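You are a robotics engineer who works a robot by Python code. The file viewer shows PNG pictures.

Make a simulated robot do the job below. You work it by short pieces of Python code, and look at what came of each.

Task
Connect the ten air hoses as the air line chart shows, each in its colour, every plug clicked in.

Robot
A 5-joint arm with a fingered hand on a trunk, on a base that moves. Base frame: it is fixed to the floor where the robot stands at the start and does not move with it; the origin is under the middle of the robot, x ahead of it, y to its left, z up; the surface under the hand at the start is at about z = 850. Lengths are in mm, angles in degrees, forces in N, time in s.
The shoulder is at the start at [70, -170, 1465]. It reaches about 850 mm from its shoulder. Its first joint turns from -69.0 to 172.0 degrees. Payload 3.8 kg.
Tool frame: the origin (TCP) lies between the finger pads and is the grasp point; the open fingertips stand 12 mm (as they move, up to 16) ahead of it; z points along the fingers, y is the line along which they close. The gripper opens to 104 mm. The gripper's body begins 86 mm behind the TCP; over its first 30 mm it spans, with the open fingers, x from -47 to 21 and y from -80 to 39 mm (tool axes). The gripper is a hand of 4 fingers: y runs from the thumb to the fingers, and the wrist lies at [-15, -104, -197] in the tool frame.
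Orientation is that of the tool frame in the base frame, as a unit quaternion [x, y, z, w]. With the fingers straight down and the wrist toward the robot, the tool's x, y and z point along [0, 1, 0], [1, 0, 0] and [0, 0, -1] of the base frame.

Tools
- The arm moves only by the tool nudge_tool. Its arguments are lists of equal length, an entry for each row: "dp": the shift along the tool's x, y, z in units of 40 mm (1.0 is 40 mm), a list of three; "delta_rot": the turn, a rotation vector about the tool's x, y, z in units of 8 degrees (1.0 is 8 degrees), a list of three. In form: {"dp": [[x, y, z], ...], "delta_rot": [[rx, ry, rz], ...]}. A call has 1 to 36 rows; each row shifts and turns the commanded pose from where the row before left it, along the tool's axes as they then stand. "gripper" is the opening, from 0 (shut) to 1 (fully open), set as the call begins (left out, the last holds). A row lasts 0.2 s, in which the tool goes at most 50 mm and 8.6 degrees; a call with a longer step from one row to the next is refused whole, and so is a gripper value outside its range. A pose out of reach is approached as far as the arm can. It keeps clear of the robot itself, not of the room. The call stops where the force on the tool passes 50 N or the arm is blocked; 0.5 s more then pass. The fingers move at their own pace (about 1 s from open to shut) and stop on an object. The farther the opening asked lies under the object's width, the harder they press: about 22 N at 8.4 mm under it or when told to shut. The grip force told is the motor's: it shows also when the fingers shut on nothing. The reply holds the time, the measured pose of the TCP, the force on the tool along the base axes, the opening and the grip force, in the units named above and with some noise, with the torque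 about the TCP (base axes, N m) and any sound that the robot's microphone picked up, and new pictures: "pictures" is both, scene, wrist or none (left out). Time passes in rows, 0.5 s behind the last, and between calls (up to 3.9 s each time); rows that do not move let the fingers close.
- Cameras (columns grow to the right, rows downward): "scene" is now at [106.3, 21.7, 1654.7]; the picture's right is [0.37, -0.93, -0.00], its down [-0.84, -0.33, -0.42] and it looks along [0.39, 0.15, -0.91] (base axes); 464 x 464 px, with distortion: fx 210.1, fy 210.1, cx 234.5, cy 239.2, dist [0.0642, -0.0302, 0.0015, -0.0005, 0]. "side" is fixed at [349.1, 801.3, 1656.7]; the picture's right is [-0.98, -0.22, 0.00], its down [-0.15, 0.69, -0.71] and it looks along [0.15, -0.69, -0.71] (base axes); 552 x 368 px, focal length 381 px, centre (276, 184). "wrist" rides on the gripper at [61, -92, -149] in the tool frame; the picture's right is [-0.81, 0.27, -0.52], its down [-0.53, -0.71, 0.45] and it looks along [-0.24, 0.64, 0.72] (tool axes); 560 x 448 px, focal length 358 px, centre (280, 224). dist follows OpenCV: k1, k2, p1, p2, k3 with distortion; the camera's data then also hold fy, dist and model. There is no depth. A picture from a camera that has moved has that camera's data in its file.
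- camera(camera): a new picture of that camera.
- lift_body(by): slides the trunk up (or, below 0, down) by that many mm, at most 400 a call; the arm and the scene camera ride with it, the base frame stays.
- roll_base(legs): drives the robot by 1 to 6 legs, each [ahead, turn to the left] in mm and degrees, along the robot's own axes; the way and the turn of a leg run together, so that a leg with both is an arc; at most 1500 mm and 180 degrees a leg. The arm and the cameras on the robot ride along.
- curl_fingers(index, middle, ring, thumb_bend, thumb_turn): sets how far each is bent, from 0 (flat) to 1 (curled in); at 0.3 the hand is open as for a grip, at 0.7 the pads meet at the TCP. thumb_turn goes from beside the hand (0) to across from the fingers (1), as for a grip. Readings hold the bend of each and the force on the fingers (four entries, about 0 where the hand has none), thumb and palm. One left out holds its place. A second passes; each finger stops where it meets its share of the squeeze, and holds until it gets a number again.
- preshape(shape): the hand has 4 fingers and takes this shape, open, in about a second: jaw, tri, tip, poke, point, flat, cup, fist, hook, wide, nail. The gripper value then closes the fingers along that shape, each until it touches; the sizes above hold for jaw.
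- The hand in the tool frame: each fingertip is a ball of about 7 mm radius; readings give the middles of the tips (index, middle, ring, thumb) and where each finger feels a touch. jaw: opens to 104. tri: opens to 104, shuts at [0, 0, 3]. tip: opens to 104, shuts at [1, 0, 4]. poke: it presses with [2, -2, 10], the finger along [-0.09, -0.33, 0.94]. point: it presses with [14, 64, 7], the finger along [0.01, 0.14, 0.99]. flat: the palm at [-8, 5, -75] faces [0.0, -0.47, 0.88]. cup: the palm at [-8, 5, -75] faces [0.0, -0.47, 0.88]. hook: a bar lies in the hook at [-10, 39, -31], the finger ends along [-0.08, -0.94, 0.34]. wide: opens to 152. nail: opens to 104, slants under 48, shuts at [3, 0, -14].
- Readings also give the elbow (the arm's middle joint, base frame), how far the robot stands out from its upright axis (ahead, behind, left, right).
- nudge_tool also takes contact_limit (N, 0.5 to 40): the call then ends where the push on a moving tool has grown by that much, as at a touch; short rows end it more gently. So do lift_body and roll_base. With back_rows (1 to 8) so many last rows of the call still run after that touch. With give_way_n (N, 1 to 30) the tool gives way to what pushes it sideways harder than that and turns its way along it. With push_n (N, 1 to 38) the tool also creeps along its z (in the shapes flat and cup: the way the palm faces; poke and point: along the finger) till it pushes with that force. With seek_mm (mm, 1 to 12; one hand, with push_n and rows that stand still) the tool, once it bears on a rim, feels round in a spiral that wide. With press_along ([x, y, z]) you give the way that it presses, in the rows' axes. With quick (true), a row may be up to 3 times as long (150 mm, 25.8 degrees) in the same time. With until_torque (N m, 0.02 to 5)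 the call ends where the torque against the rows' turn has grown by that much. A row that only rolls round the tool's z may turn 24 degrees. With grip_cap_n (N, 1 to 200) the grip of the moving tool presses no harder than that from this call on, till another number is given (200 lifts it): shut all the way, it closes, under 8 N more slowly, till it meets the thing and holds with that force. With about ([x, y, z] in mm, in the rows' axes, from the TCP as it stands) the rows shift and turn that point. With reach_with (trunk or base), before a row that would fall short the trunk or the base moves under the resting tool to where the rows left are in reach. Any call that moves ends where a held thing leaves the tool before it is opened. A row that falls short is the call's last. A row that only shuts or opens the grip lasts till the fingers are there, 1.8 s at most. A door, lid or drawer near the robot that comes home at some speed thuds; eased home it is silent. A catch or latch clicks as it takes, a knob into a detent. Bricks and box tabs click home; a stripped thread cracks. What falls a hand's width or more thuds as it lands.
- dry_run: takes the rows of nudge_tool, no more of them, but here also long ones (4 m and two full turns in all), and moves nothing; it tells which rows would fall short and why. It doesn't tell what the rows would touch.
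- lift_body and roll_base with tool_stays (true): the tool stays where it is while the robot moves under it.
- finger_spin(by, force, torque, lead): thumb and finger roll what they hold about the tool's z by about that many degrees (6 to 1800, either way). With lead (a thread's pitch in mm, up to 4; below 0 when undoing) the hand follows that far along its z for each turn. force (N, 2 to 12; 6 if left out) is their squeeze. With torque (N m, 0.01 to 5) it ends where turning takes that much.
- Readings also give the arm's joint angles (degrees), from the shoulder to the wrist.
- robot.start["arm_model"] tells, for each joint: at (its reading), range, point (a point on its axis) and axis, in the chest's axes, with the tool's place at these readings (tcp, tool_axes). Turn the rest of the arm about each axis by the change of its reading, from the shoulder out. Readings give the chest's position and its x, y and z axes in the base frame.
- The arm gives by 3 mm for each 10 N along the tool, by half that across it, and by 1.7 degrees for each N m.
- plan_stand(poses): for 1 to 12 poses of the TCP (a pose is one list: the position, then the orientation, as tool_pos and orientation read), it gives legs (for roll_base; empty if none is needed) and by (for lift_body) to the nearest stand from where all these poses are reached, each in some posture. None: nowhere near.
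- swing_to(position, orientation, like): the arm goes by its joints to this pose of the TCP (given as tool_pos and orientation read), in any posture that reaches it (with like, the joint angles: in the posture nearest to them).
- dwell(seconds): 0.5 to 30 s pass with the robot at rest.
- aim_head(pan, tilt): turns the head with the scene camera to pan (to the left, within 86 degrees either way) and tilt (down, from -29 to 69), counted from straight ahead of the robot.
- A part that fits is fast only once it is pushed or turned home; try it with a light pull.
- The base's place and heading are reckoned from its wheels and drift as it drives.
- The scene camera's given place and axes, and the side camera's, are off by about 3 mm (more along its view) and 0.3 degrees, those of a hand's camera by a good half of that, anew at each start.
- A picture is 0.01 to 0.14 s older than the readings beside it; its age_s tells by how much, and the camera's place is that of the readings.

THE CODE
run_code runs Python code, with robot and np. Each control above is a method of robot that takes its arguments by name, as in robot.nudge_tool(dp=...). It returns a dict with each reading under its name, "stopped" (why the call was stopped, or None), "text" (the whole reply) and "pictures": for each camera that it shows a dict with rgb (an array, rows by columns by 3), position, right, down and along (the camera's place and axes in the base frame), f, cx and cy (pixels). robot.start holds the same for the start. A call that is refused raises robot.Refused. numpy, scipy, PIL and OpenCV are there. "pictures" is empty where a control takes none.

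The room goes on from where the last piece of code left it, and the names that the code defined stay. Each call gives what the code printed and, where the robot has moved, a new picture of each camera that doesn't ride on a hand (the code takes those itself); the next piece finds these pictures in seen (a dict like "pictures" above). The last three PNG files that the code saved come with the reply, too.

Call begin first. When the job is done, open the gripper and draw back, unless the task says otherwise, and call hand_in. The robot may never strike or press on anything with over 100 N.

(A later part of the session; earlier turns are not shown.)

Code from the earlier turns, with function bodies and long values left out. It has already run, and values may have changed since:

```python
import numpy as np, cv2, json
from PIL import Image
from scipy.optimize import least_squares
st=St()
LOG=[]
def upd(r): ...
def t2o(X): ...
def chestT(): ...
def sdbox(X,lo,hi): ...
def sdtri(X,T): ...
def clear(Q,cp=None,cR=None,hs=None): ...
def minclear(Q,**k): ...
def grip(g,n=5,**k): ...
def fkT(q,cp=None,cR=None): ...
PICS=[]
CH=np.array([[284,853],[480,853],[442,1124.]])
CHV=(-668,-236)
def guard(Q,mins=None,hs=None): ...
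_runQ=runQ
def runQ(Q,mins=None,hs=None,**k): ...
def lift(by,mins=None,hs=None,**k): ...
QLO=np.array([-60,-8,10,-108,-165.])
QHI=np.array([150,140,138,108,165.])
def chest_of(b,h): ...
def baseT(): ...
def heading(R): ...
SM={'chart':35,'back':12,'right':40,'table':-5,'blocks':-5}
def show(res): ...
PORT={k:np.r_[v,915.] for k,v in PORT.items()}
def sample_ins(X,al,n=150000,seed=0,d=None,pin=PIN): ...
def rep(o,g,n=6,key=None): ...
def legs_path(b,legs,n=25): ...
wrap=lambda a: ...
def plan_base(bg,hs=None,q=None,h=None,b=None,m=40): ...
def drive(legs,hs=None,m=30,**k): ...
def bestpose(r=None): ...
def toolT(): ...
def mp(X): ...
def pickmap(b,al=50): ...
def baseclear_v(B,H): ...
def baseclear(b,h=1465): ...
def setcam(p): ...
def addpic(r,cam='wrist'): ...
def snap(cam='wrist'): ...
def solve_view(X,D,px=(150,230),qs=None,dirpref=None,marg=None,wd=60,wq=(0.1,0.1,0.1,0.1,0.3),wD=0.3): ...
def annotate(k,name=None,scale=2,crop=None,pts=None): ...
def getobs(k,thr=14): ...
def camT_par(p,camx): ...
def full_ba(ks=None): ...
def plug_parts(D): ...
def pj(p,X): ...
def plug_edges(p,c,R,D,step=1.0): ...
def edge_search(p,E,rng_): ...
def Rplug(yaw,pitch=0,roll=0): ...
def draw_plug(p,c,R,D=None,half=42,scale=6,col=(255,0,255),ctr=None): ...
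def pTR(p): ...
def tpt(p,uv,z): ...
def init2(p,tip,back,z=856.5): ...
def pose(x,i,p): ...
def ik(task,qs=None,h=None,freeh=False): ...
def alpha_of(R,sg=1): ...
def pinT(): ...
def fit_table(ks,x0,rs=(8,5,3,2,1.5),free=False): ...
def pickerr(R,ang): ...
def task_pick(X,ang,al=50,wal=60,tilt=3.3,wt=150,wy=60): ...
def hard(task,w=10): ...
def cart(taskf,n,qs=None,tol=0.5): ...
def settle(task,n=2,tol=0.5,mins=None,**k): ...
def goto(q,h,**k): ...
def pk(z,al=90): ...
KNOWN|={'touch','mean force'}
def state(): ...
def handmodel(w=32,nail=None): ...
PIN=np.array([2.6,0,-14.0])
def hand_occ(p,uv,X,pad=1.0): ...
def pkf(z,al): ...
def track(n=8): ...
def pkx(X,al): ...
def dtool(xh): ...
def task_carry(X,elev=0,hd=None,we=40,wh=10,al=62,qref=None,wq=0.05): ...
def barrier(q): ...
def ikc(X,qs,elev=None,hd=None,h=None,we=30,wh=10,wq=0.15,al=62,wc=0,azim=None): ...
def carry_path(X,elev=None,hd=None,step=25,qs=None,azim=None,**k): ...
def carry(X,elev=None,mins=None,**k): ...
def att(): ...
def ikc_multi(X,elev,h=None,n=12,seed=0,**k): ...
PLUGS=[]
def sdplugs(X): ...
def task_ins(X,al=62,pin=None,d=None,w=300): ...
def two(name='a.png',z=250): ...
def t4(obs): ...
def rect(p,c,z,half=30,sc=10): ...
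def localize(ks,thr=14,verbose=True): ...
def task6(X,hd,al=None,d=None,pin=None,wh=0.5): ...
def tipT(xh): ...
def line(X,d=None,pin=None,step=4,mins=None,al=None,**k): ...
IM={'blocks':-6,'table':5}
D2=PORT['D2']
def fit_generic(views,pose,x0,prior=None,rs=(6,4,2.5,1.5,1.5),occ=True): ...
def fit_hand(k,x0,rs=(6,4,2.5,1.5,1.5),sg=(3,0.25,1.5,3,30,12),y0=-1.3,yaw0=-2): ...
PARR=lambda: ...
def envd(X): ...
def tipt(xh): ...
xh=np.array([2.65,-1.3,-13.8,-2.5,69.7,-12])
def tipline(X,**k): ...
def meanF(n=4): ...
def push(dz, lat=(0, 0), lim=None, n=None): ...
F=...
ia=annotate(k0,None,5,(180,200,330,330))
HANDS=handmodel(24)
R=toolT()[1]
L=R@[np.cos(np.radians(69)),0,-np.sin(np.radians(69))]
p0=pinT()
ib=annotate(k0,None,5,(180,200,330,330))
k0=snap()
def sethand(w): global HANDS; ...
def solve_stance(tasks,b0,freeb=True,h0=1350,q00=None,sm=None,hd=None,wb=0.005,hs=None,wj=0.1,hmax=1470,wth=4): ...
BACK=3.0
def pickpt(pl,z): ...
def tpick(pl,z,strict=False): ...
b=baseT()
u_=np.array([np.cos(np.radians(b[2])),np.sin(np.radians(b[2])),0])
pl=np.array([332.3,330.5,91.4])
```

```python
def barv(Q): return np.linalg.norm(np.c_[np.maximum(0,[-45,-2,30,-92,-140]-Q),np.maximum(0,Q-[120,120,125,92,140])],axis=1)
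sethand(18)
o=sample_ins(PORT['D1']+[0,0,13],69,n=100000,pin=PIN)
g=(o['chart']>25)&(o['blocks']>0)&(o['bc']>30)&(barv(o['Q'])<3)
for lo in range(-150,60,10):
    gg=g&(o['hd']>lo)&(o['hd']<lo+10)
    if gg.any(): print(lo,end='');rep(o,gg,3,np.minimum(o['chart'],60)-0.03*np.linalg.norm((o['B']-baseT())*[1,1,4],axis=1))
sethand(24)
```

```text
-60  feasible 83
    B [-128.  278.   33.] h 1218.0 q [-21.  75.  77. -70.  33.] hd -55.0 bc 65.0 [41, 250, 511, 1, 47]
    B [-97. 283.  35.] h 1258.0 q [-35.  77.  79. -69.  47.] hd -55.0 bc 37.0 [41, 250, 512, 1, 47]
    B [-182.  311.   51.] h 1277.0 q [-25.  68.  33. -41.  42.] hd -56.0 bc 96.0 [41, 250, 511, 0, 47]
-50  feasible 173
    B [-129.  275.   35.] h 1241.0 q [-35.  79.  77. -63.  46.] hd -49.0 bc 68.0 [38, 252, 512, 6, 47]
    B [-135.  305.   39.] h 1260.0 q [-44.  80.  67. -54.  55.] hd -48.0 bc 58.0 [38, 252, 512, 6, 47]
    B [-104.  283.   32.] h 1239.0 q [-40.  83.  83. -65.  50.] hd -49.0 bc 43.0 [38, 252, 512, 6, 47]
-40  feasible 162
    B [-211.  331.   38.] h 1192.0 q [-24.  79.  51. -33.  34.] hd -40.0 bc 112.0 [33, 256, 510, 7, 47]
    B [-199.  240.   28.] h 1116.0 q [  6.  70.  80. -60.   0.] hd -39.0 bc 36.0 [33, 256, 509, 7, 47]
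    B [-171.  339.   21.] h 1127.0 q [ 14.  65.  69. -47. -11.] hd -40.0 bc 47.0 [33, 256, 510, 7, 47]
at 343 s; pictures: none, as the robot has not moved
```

```python
def sdchart(X):
    a=sdtri(X[...,[0,2]],CH);b=np.maximum(CHV[0]-X[...,1],X[...,1]+295);d1=np.hypot(np.maximum(a,0),np.maximum(b,0))+np.minimum(np.maximum(a,b),0)
    A=np.array([283,855.]);e=np.array([438,1122.])-A;w=X[...,[0,2]]-A;t=np.clip(w@e/(e@e),0,1);a=np.linalg.norm(w-t[...,None]*e,axis=-1)-5
    b=np.maximum(CHV[0]-X[...,1],X[...,1]-CHV[1]);d2=np.hypot(np.maximum(a,0),np.maximum(b,0))+np.minimum(np.maximum(a,b),0)
    return np.minimum(np.minimum(d1,d2),sdbox(X,[283,-668,850],[478,-236,859]))
def hover(pl,qs,dz=42):
    q,h,e=ik(hard(tpick(pl,857)),qs,freeh=True);cp,cR=chestT();print('final',q,round(h),pickerr(fkT(q)[1],pl[2]),minclear(q,cp=np.r_[cp[:2],h],cR=cR))
    goto(q,h+dz,marg={'table':25,'blocks':20});return q,h
def look_plug(pl,rs=(10,6,3,2,1.5)):
    k=snap();x,info,im=fit_table([k],pl,rs=rs);print('plug',x[:3],info['inl'],info['n']);return k,x[:3],im
lift(120)
drive([[-100,0],[0,13.3]])
q,h=hover(pl,[-11,35,121,-92,68]);k,x,im=look_plug(pl);Image.fromarray(im).save('a.png');annotate(k,'b.png')
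```

```text
t 347.3 stop None | T [ 617.99  -93.42 1141.04] q [-34.   75.8  66.4 -60.9  48.4] h 1472.7 F [0.5, -0.3, -0.6] w 24.9 ff 0.0 
   base [-194.53  194.24   57.66]
final [-10.72  34.7  120.49 -91.94  68.33] 1273 {'al': np.float64(90.0), 'tilt': np.float64(0.0), 'yaw': np.float64(0.0)} {'table': -2, 'chart': 280, 'back': 464, 'right': 724, 'blocks': 138}
plug [331.41 328.41  90.58] 0.92 145
at 354 s; pictures: scene, side, a.png, b.png
```

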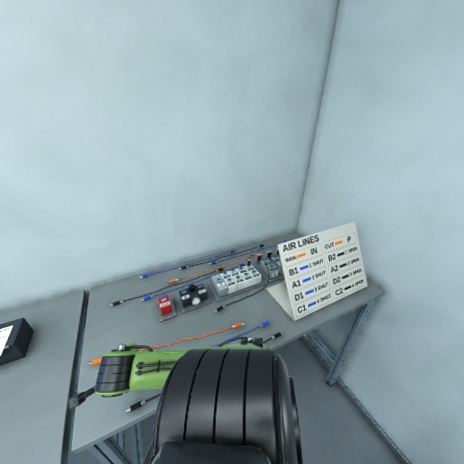

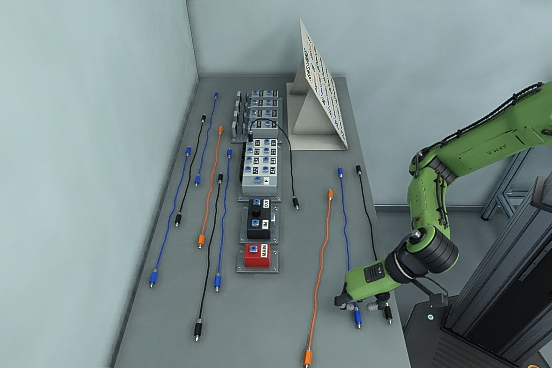

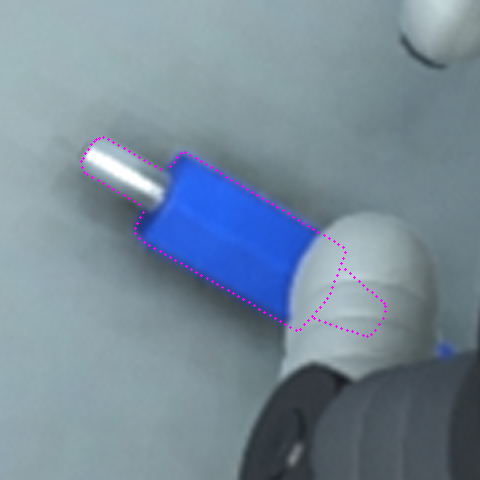

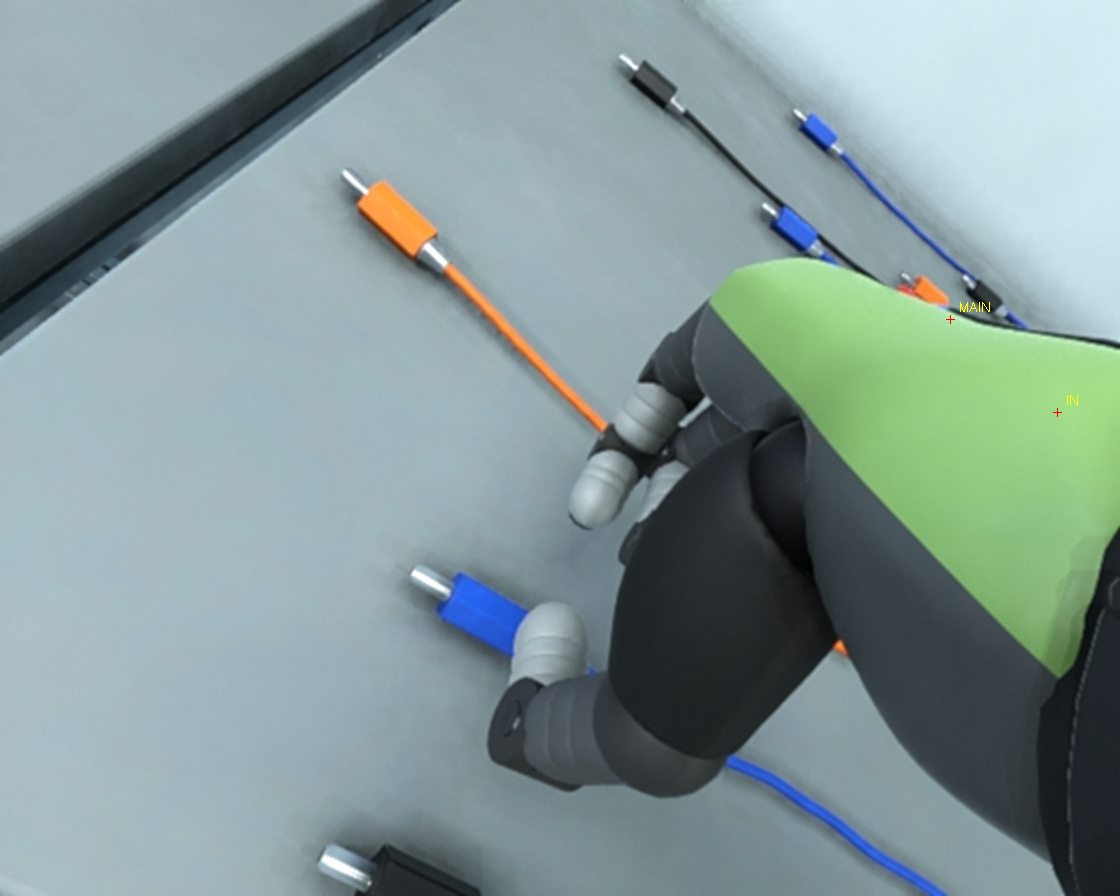

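```python
PM={'table':-9,'blocks':0,'back':2}
def quiet(Q,mins=None,**k):
    guard(Q,mins);r=_runQ(Q,**k)
    ex=[l for l in r['text'].split('\n') if l.split(':')[0] not in KNOWN and not l.startswith('stopped in row')]
    if ex: print('   >>',ex)
    return r
def grasp(pl,mins=None):
    global xh
    mins=mins or PM
    q,h,e=ik(hard(tpick(pl,857)),freeh=True);h=float(np.clip(h,st.cp[2]-60,st.cp[2]))
    dz=min(st.cp[2]-h,pinT()[2]-874)
    if dz>1: lift(-dz,mins=mins)
    z0=pinT()[2];runQ(cart(lambda s:tpick(pl,z0),1),mins=mins)
    runQ(cart(lambda s:tpick(pl,z0+(864-z0)*s),3),mins=mins);e=settle(tpick(pl,864),mins=mins);print('err',e[:3],pickerr(toolT()[1],pl[2]))
    z0=pinT()[2];r=quiet(cart(lambda s:tpick(pl,z0+(853-z0)*s),12),mins=mins,contact_limit=3.0);state()
    if pinT()[2]>858.8: raise Exception('touched high')
    r=grip(0.0,8,grip_cap_n=5,push_n=3);state();sethand(10)
    z0=pinT()[2];runQ(cart(lambda s:tpick(pl,z0+16*s),4),mins=mins);grip(0,4,grip_cap_n=10);state()
    if st.r['finger forces'][0]<5 or st.r['width']<4: raise Exception('bad grip')
    k=snap();xh,info,im=fit_hand(k,[2.6+BACK,-1.3,-14,-2,90,0]);print(xh,info['inl']);return im
pl=x;im=grasp(pl);Image.fromarray(im).save('a.png')
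```

```text
err [-0.18 -0.09  0.37] {'al': np.float64(89.0), 'tilt': np.float64(0.2), 'yaw': np.float64(1.0)}
  pin [331.82 325.26 857.95] F [0.8, 0.1, 0.1] None w 24.9 ff 0.1 [0.9, 0.1, 0.0, 0.0, 0.0, 0.0] tips [[2.5, 19.2, -13.0], [1.6, -20.9, -15.4]] touch [[5.8, 14.6, -6.6], None, None, None] h 1292.4
  pin [331.41 325.61 857.28] F [-0.5, -0.6, 3.2] [-0.01, -0.58, 3.34] w 11.0 ff 5.2 [6.7, 0.0, 0.0, 0.0, 5.3, 0.1] tips [[2.7, 11.5, -14.2], [2.8, -13.7, -14.7]] touch [[4.7, 9.1, -12.8], None, None, [2.7, -8.3, -13.9]] h 1292.4
  pin [331.97 325.22 872.39] F [0.2, -0.5, -1.1] [0.08, -0.04, -0.19] w 8.4 ff 10.3 [8.8, 0.0, 0.0, 0.0, 8.0, 0.1] tips [[2.9, 10.0, -14.0], [1.7, -14.3, -15.1]] touch [[3.2, 4.5, -13.2], None, None, [3.4, -8.3, -12.9]] h 1292.4
[  6.1   -1.39 -10.2   -1.43  90.36   2.48] 0.85
at 365 s; pictures: scene, side, a.png
```

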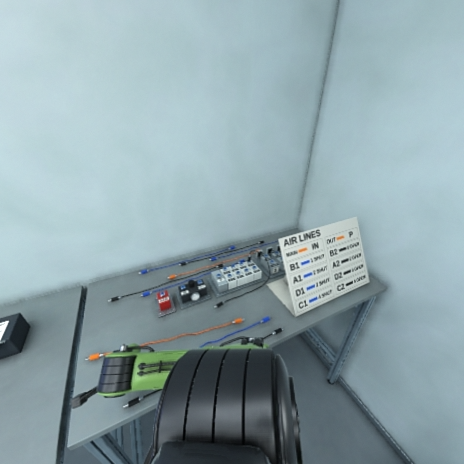

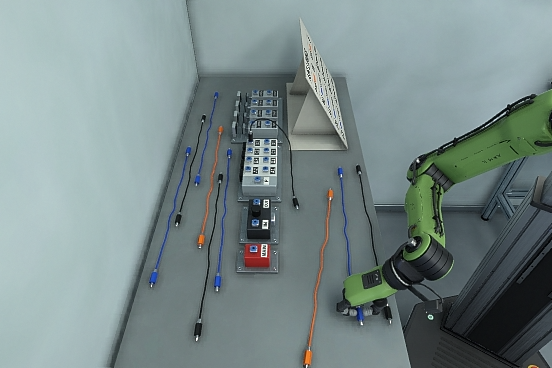

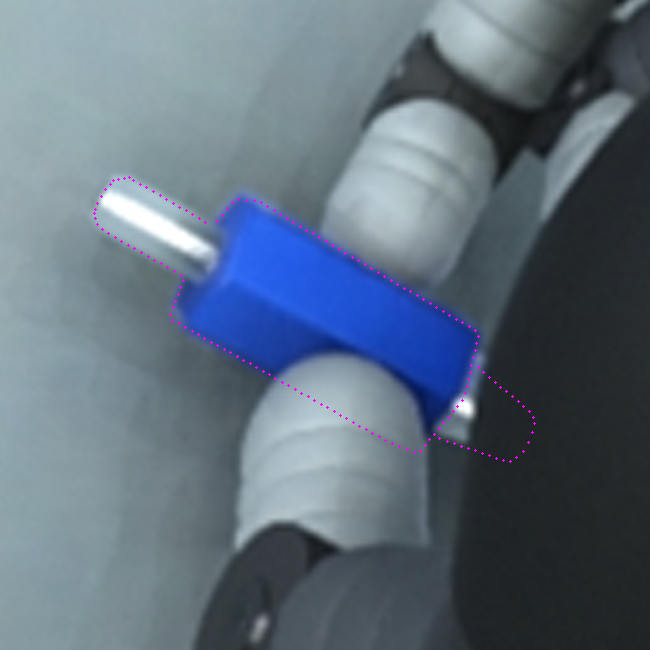

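```python
def y0est(n=6):
    v=[];seen_=set()
    for l in LOG[::-1][:n]:
        t=l.get('touch')
        if not t or t[0] is None or t[3] is None or l['finger_force']<4: break
        v.append(0.5*((t[0][1]+t[3][1])/2+(l['fingertips'][0][1]+l['fingertips'][3][1])/2+0.5))
    return float(np.mean(v)) if v else -1.3
print(y0est())
lift(1480-st.cp[2]);drive([[-40,0],[0,-13.5]]);print(att())
Q=carry_path([430,230,1200],0);print(Q[-1]);runQ(Q);Q=carry_path([445,175,1350],0);print(Q[-1]);runQ(Q);print(att())
upd(robot.dwell(seconds=3));pb,sb=two();state()
```

```text
-1.0
t 370.0 stop None | T [ 324.13  163.62 1046.14] q [-11.1  34.7 120.  -91.5  69. ] h 1479.2 F [0.5, -0.8, -0.1] w 8.4 ff 9.9 
   base [-217.86  159.09   44.26]
{'pin': [324.6, 164.6, 1059.8], 'elev': -28, 'azim': 78, 'hd': -12}
[  1.76  42.49 120.67 -81.38  87.1 ]
[  3.36  66.   132.78 -94.15  96.08]
{'pin': [445.7, 175.7, 1350.7], 'elev': 0, 'azim': 64, 'hd': -3}
  pin [ 445.23  175.9  1350.29] F [0.3, -0.4, -0.4] None w 7.9 ff 9.9 [9.0, 0.0, 0.0, 0.1, 8.3, 0.0] tips [[5.7, 10.6, -13.0], [3.2, -14.1, -15.3]] touch [[4.6, 5.8, -14.1], None, None, [2.8, -9.8, -13.2]] h 1478.5
at 379 s; pictures: scene, side, a.png
```

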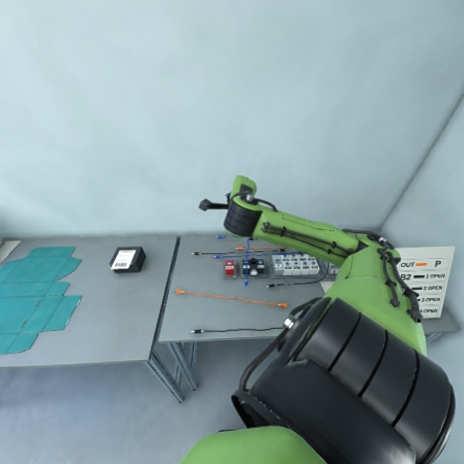

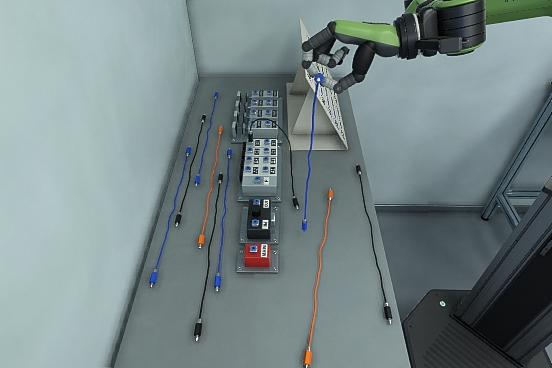

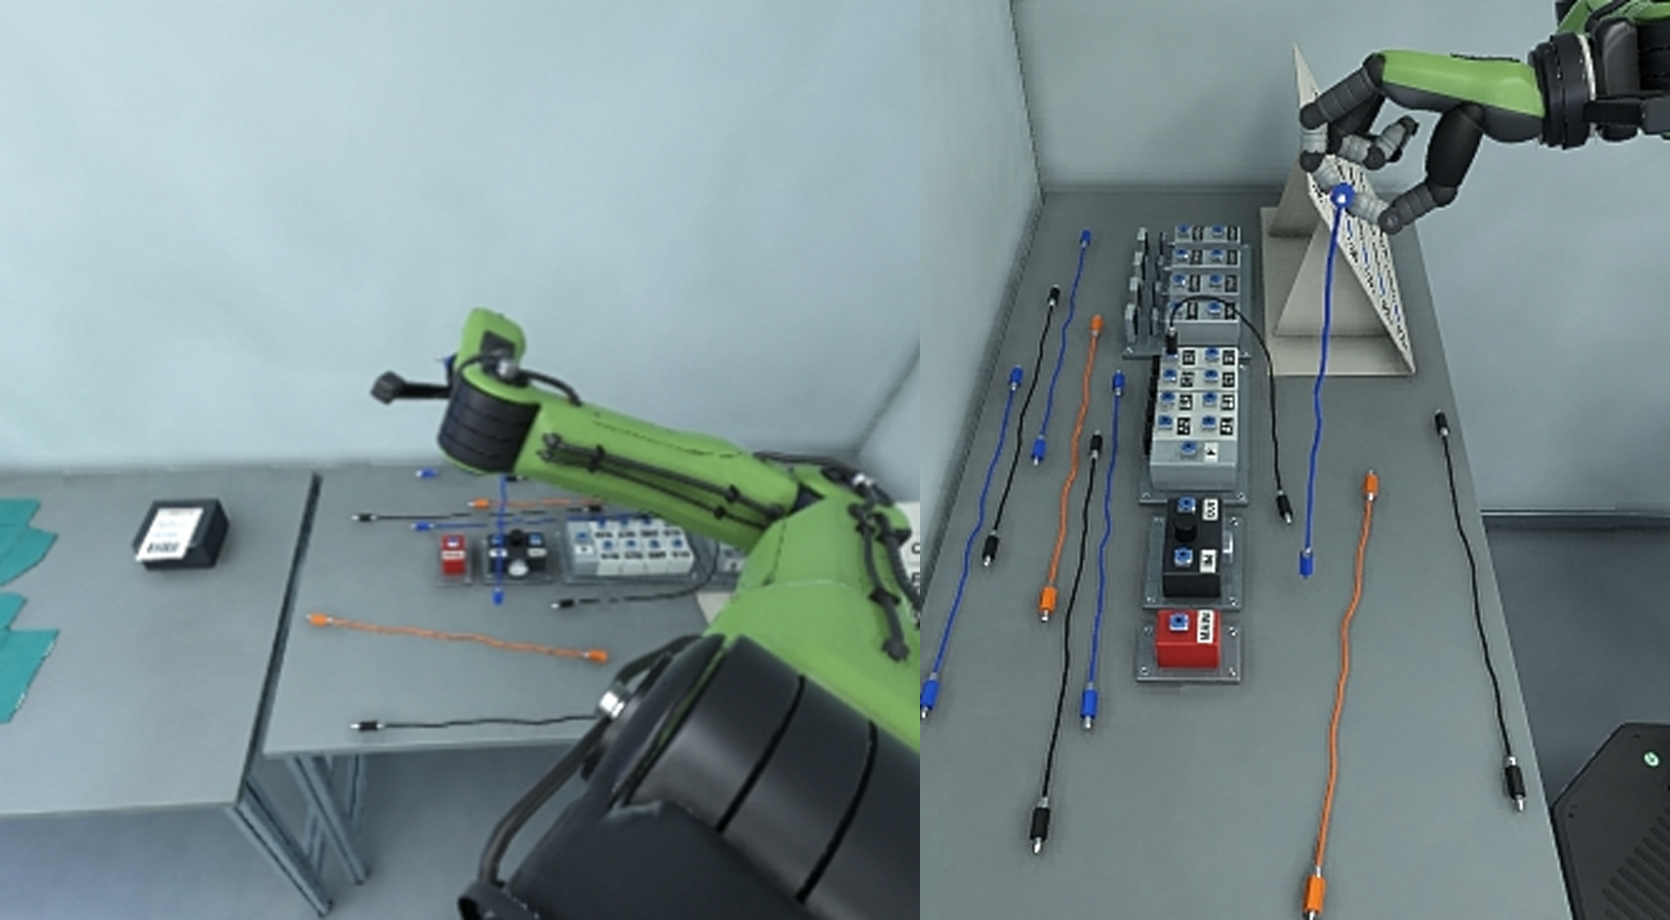

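```python
def lay(u,v):
    carry([u,v,1350],0,step=12);upd(robot.dwell(seconds=1.5))
    carry([u-3,v-10,1315],0,step=12);carry([u-5,v-75,1270],0,step=15);carry([u,v-145,1190],0,step=18)
lay(438,175);carry([460,-40,1130],-60,wc=1);print(att())
drive([[135,0]]);print(att())
carry([560,-50,1060],-60,wc=1);k0=snap();localize([k0]);xh,info,im=fit_hand(k0,xh,y0=y0est());print(xh,info,baseT());annotate(k0,'b.png');state()
```

```text
{'pin': [460.3, -39.1, 1131.9], 'elev': -60, 'azim': 66, 'hd': -23}
t 391.9 stop None | T [ 557.14   41.59 1121.94] q [-41.5  83.6 107.3 -74.6  85.6] h 1478.9 F [-0.3, -0.7, 0.3] w 7.3 ff 10.4 
   base [-115.36  256.21   44.26]
{'pin': [553.7, 50.3, 1132.6], 'elev': -59, 'azim': 65, 'hd': -24}
localize n 7 shift [-0.64 -2.79 -0.13  0.34] rms 0.1 dz 0.28
[  7.16  -1.73 -10.55  -5.44  99.54  -5.43] {'inl': 0.83, 'n': 133, 'sd': array([0.16, 0.23, 0.36, 0.73, 1.04, 0.95]), 'score': 111} [-115.14  254.97   44.13]
  pin [ 561.44  -50.63 1059.38] F [-0.5, -1.0, 0.4] [-0.13, 0.13, 0.15] w 7.4 ff 9.7 [8.8, 0.1, 0.0, 0.1, 8.4, 0.1] tips [[4.0, 8.9, -13.8], [2.8, -13.8, -15.5]] touch [[4.3, 5.4, -13.6], None, None, [4.3, -9.0, -12.7]] h 1478.0
at 394 s; pictures: scene, side, b.png
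```

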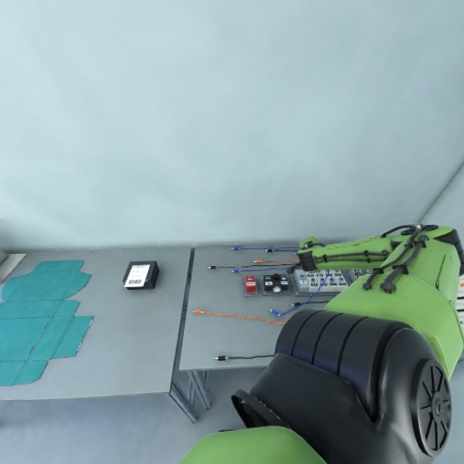

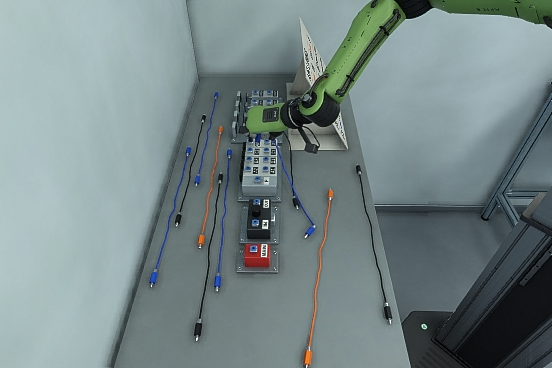

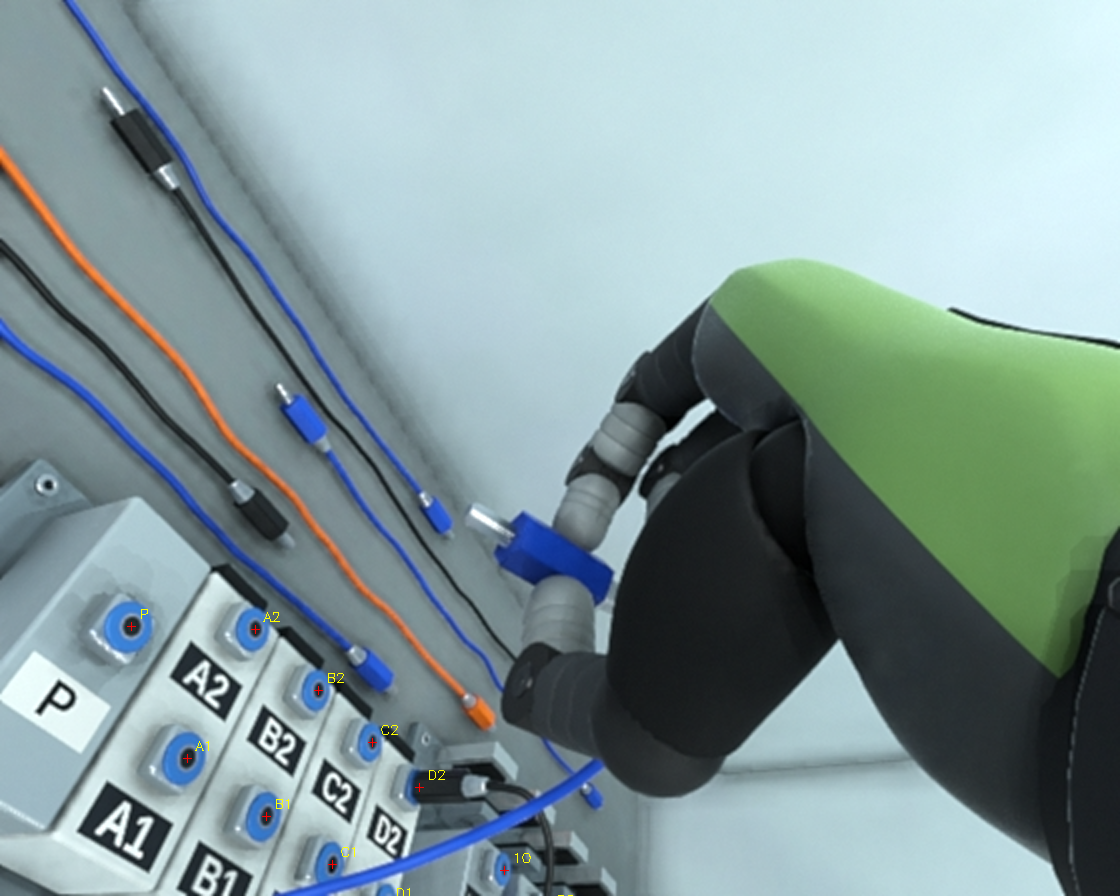

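```python
def pinof(xh):
    d=dtool(xh);return xh[:3]+d*((PIN-xh[:3])@d)
def Ldir(R=None):
    R=toolT()[1] if R is None else R;L=R@[np.cos(np.radians(69)),0,-np.sin(np.radians(69))];L[2]=0;return L/np.linalg.norm(L)
def clr(q,h): cp,cR=chestT();return minclear(q,cp=np.r_[cp[:2],h],cR=cR)
def measure(a0=None,show=None,loc=True,n=2):
    global xh
    k=snap()
    if loc: localize([k],verbose=False)
    best=None
    for a in ([xh[4]] if a0 is None else np.atleast_1d(a0)):
        pn=pinof(xh);x0=xh.copy();x0[4]=a;x0[:3]=pn+dtool(x0)*((xh[:3]-pn)@dtool(xh))
        o=fit_hand(k,x0,y0=y0est())
        if best is None or o[1]['score']>best[1]['score']: best=o
    xh,info,im=best;print('  xh',xh,'inl',info['inl'],info['n'])
    if show: Image.fromarray(im).save(show)
    return k,im
def pivot_on(name,n,hd,qs=None,over=4.0,lim=5,side=0):
    n=np.array([n[0],n[1],0.]);P=PORT[name]+side*np.cross([0,0,1],n);pn=pinof(xh);lev=np.linalg.norm(tipt(xh)-pn)
    Xe=P-n*11.25+n*over;Xe[2]=903.2+lev
    q,h,e=ik(task6(Xe-6*n,hd,al=69,pin=pn),qs,freeh=True);cp,cR=chestT();R=fkT(q)[1]
    Xs=P-n*14.5;Xs[2]=904.5;Xs=Xs-R@(tipt(xh)-pn);print('pivot',q,round(h),round(e,2),'L',Ldir(R),'start',Xs,'end',Xe,clr(q,h))
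    if e>3: raise Exception('pivot ik')
    q1,e=ik(task_ins(Xs,69,pin=pn),q,h=h);print(q1,clr(q1,h))
    goto(q1,h+30,mm=25,marg={'blocks':20,'chart':22});measure()
    pn=pinof(xh);R=toolT()[1];Xs=P-n*14.5;Xs[2]=904.5;Xs=Xs-R@(tipt(xh)-pn)
    r=lift(-14,mins=IM);line(Xs+[0,0,9],pin=pn,al=69);r=line(Xs,pin=pn,al=69,step=2,contact_limit=3)
    if st.r['stopped']: raise Exception('touched on the way down')
    p,R=fkT(st.q);p0=p+R@pn;Q=cart(lambda s:task_ins(p0+(Xe-p0)*s,69,pn),14);quiet(Q,IM,contact_limit=lim);F=meanF();print('  F',F,'short',(Xe-(toolT()[0]+toolT()[1]@pn))@n)
    p,R=toolT();p0=p+R@pn;line(p0-n*7+[0,0,1],pin=pn,al=69,step=3);line(p0-n*7+[0,0,20],pin=pn,al=69,step=5)
AL=69
runQ(carry_path([550,-150,1040],-75,wc=1))
pivot_on('C1',(0,1),-42,qs=[-42,80,78,-64,54]);k,im=measure([68,74,80],'a.png');state();annotate(k,'b.png');
```

```text
pivot [-60.    84.12  80.49 -64.63  71.71] 1301 0.55 L [-0.14  0.99  0.  ] start [ 550.97 -203.67  929.42] end [ 546.16 -182.25  932.27] {'table': 59, 'chart': 93, 'back': 256, 'right': 544, 'blocks': 17}
[-36.47  71.69  71.43 -68.12  50.16] {'table': 56, 'chart': 88, 'back': 246, 'right': 529, 'blocks': 13}
  xh [  6.93  -1.92 -11.06  -4.09 102.52  -1.62] inl 0.86 125
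  F [-0.24 -1.24  0.04] short 1.5576270968903714
localize: too few 1
  xh [ 6.54 -1.31 -9.01  2.06 74.01 -3.31] inl 0.77 161
  pin [ 548.32 -188.13  953.09] F [-0.3, -0.4, -0.8] [0.19, 0.02, -0.54] w 7.0 ff 9.9 [8.4, 0.0, 0.0, 0.0, 8.2, 0.0] tips [[4.4, 10.0, -12.5], [3.4, -13.1, -14.9]] touch [[4.0, 5.6, -9.4], None, None, [4.9, -7.3, -10.9]] h 1318.1
at 411 s; pictures: scene, side, a.png, b.png
```

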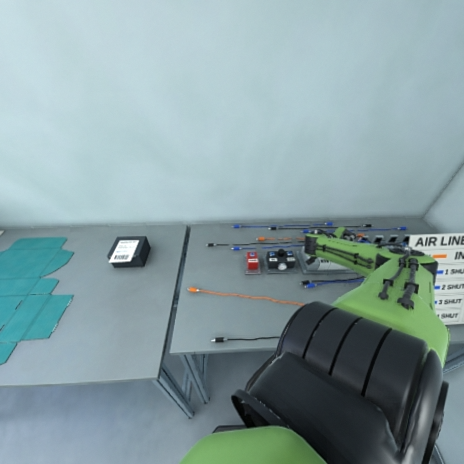

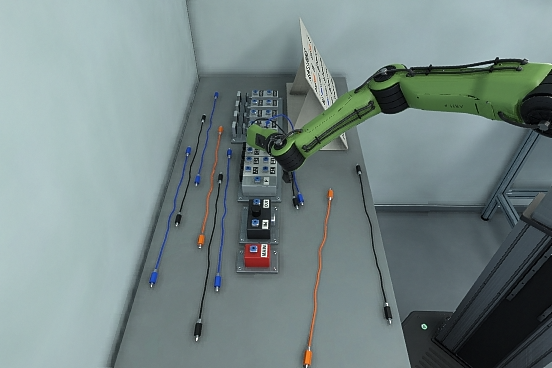

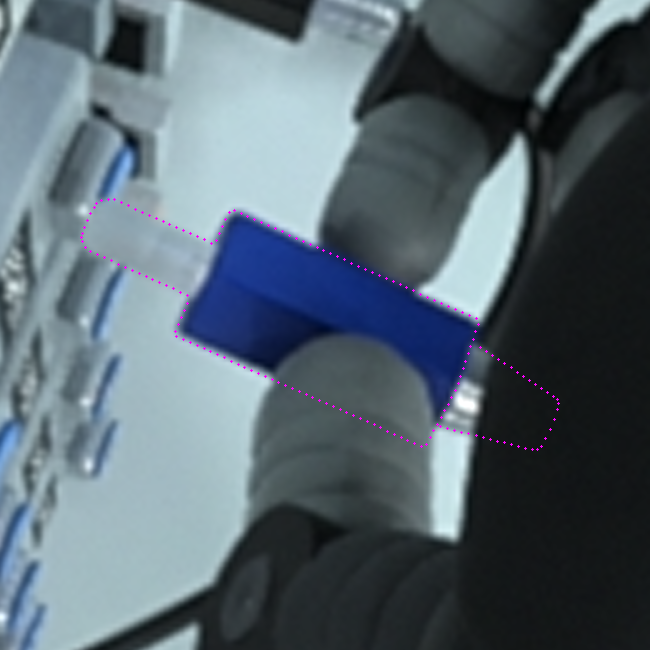

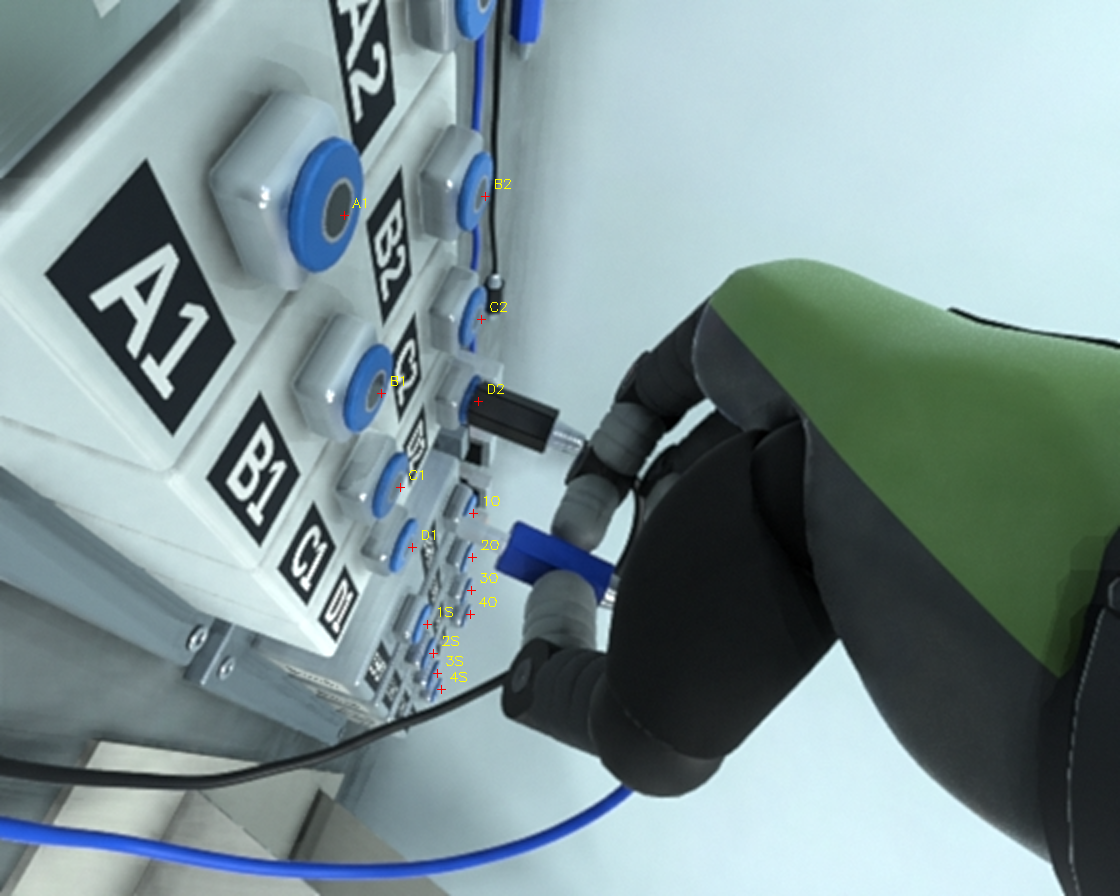

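```python
def ring_lat(k,target,maxd=300):
    p=PICS[k];im=cv2.resize(p['rgb'],None,fx=4,fy=4,interpolation=cv2.INTER_CUBIC).astype(np.float32)
    s=(im[...,2]-im[...,0])/(im[...,2]+20);g=(im[...,1]-im[...,0])/(im[...,2]-im[...,0]+1e-3);m=((s>0.33)&(g>0.27)).astype(np.uint8)
    nl,lab,stats,cen=cv2.connectedComponentsWithStats(m);a=np.linspace(0,2*np.pi,48,endpoint=False);C=np.c_[7.9*np.cos(a),7.9*np.sin(a),np.full(48,-0.9)];out=[]
    for n,P in PORT.items():
        c=t2o(P);dist=(c-p['position'])@p['along']
        if dist<45 or dist>maxd: continue
        U=pj(p,t2o(P+C))
        if U.min()<3 or U[:,0].max()>557 or U[:,1].max()>445: continue
        up=pj(p,t2o(np.array([P,P+[0,0,1]])));v=up[1]-up[0];v/=np.linalg.norm(v);e=np.array([-v[1],v[0]])
        M=np.zeros(m.shape,np.uint8);cv2.fillConvexPoly(M,cv2.convexHull((np.vstack([pj(p,t2o(P+C+[0,0,dz])) for dz in(-1.5,1)])*4).astype(np.int32)),1)
        ls=lab[(M>0)&(m>0)]
        if len(ls)<30: continue
        l=np.bincount(ls).argmax();yy,xx=np.nonzero(lab==l);t=((np.c_[xx,yy]+.5)/4)@e;w=t.max()-t.min()+.25;wp=np.ptp(U@e)
        if abs(w/wp-1)<0.075: out.append((n,e,(t.max()+t.min())/2,w/wp,dist))
    if not out: return None,out
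    def f(x):
        res=[x[0]/1.0,x[1]/1.0]
        for n,e,mid,_,dist in out:
            U=pj(p,t2o(PORT[n]+C+[x[0],x[1],0]))@e;res.append(((U.max()+U.min())/2-mid)*dist/358/(0.2+0.003*np.linalg.norm(PORT[n]-PORT[target])))
        return np.array(res)
    s=least_squares(f,np.zeros(2),loss='soft_l1');print('  rings',[(o[0],round(o[3],2)) for o in out],'off',s.x,'res',s.fun[2:])
    return np.r_[s.x,0],out
def approach(name,hd,qs=None,above=9):
    P=PORT[name];q,h,e=ik(task6(P+[0,0,-13],hd,d=dtool(xh),pin=tipt(xh)),qs,freeh=True);c=clr(q,h);print('approach',q,round(h),round(e,2),c,'L',Ldir(fkT(q)[1]))
    if e>4 or c['blocks']<0 or c['chart']<22 or c['back']<10: raise Exception('approach pose')
    q1,e=ik(task_ins(P+[0,0,above+10],d=dtool(xh),pin=tipt(xh)),q,h=h+above+23 if h+above+23<1486 else 1486);h1=min(h+above+23,1486)
    goto(q1,h1,mm=15,deg=3,marg={'blocks':12,'chart':22},mins={'blocks':3});lift(-10,mins=IM)
approach('D1',-46,[-40,75,70,-60,55]);xs=[xh.copy()];k,im=measure(show='a.png',loc=False);xs.append(xh.copy());off,_=ring_lat(k,'D1');print(tipT(xh)-PORT['D1'],toolT()[1]@dtool(xh));annotate(k,'b.png',4,(100,150,350,400));
```

```text
approach [-59.39  83.07  76.38 -64.22  66.72] 1281 0.0 {'table': 41, 'chart': 75, 'back': 255, 'right': 515, 'blocks': 9} L [-0.12  0.99  0.  ]
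  xh [ 6.33 -1.67 -7.64  1.77 75.67 -2.04] inl 0.94 169
  rings [('B1', np.float64(1.05)), ('C1', np.float64(1.0)), ('D1', np.float64(1.01)), ('B2', np.float64(1.01)), ('C2', np.float64(0.98)), ('D2', np.float64(0.96)), ('1S', np.float64(0.98)), ('1O', np.float64(0.94))] off [-0.55  0.79] res [-0.2   0.16  0.39  0.31  0.25 -0.18 -0.81 -0.83]
[-0.11  0.64  9.  ] [-0.01  0.02 -1.  ]
at 415 s; pictures: scene, side, a.png, b.png
```

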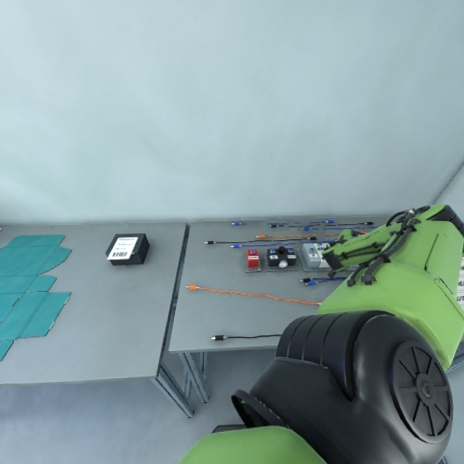

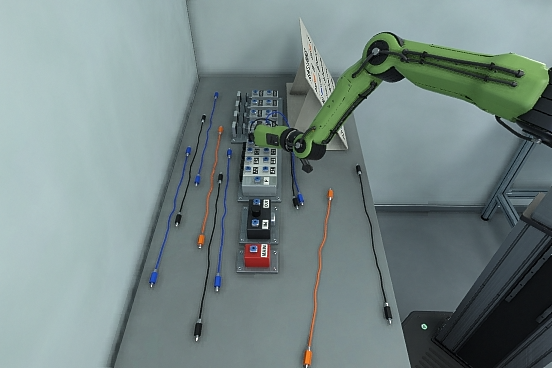

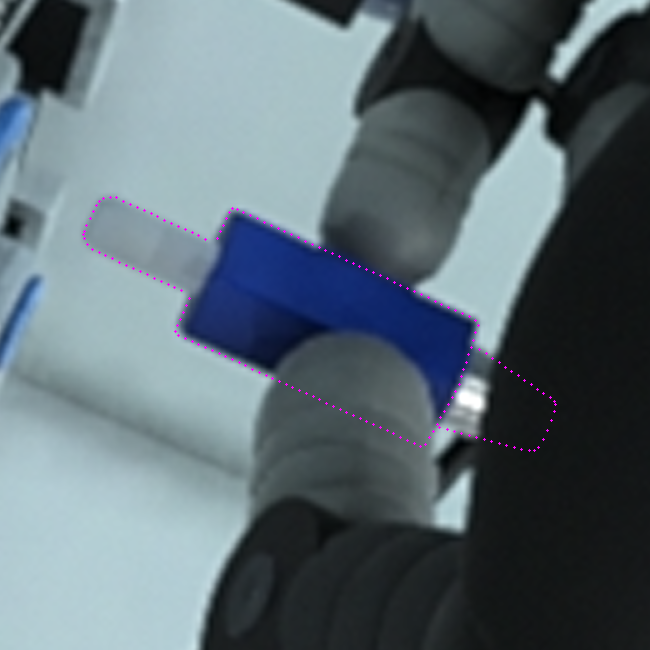

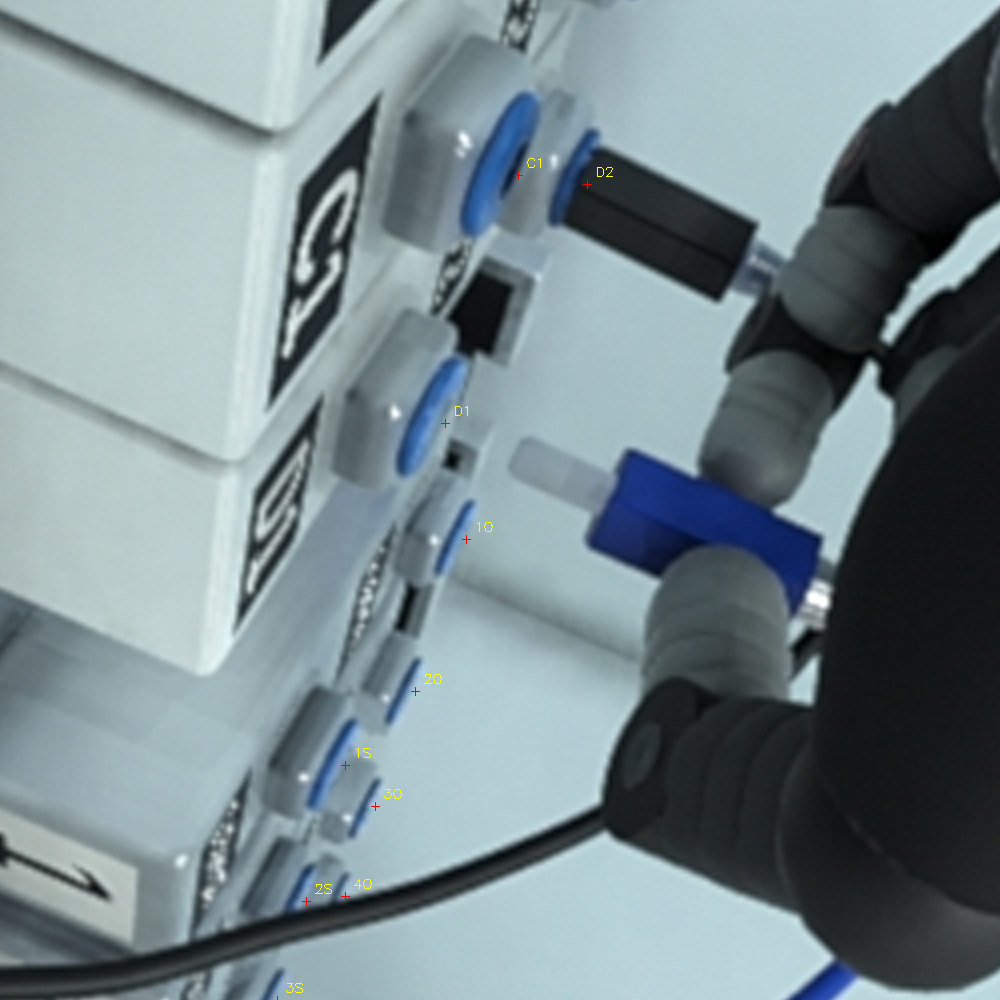

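```python
QLO[0]=-64
def heard(r): return r.get('heard') or ''
def shift(dx):
    return push(dx[2],lat=np.array(dx[:2]),n=1)
tgt=PORT['D1']+off
e=tgt-tipT(xh);shift([e[0],e[1],-4]);print(tipT(xh)-tgt)
r=upd(robot.lift_body(by=-11,contact_limit=3));print(r['stopped'],tipT(xh)-tgt,meanF());state()
k,im=measure(loc=False);annotate(k,'a.png',6,(180,200,330,330));
```

```text
[0.15 0.21 5.32]
the force on the tool changed by as much as was asked; the commanded pose is now the measured one [ 0.43 -1.02 -1.22] [0.02 0.14 0.08]
  pin [ 547.97 -212.91  938.76] F [0.2, 1.0, 0.8] [-0.01, 0.14, 0.08] w 5.8 ff 10.1 [9.5, 0.1, 0.0, 0.0, 9.0, 0.0] tips [[4.1, 8.9, -13.8], [4.3, -13.7, -15.0]] touch [[5.3, 2.9, -9.5], None, None, [4.2, -7.6, -10.9]] h 1296.5
  xh [ 6.61 -1.85 -7.72  3.91 77.97 -1.29] inl 0.82 154
at 419 s; pictures: scene, side, a.png
```

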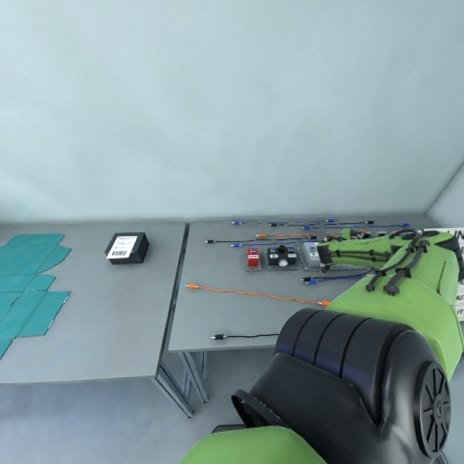

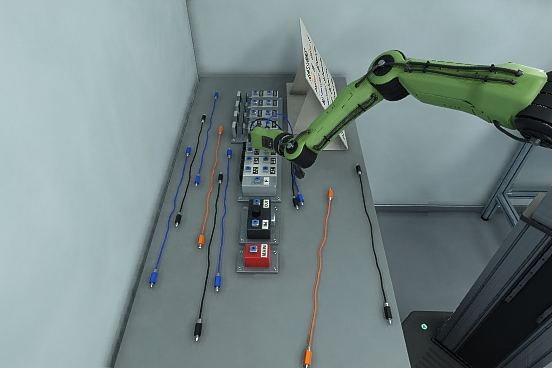

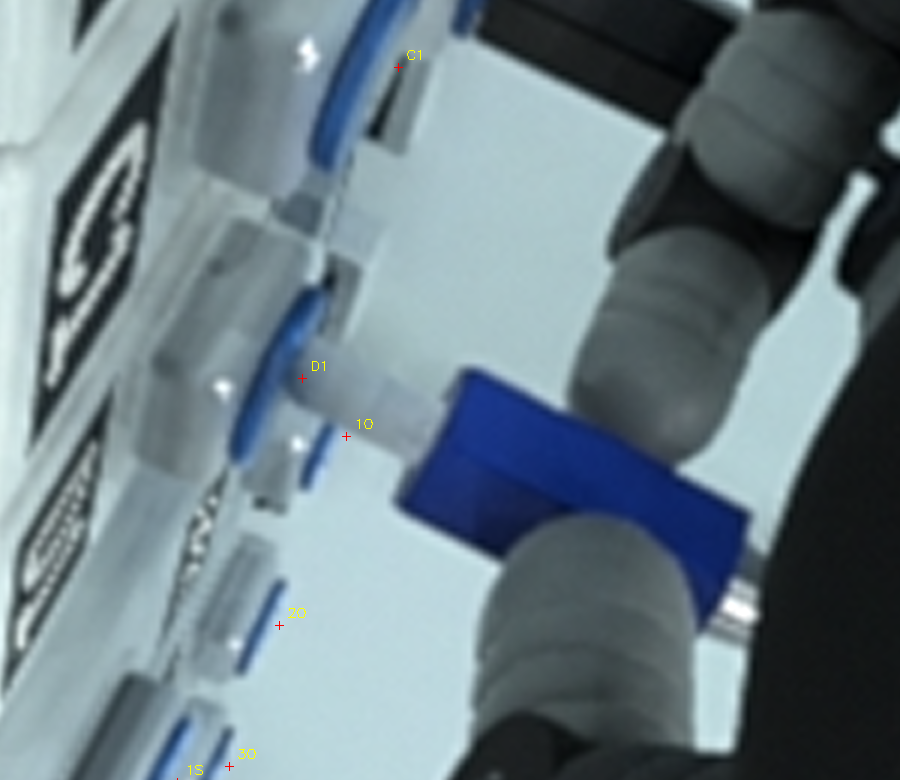

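```python
def pushloop(tgt,until=-8,Fmax=8,n=12,step=1.2):
    F=meanF(3)
    for i in range(n):
        lat=np.clip(F[:2]*0.22,-.6,.6)*(np.abs(F[:2])>0.5)
        r=push(-step,lat,n=1);h_=heard(r);F=meanF(3);h_=h_ or heard(st.r);e=tipT(xh)-tgt;print('  ',e,F,st.r['finger forces'][0::4],st.r['width'],h_)
        if h_ or F[2]>Fmax or e[2]<until or st.r['finger forces'][0]<2: break
    return h_,e,F
h_,e,F=pushloop(tgt,-8,6)
k,im=measure(loc=False);annotate(k,'a.png',6,(180,200,330,330));
```

```text
[ 1.1   1.   -1.54] [ 0.23 -0.77  3.12] [9.6, 9.2] 5.8 
   [ 1.82  1.11 -1.44] [-0.11 -1.18  5.02] [9.5, 9.5] 5.7 
   [ 1.74  2.43 -2.05] [ 0.59 -1.1   6.84] [10.1, 9.3] 5.7 
  xh [ 5.38 -2.17 -8.03  3.63 77.52 -1.09] inl 0.82 163
at 423 s; pictures: scene, side, a.png
```

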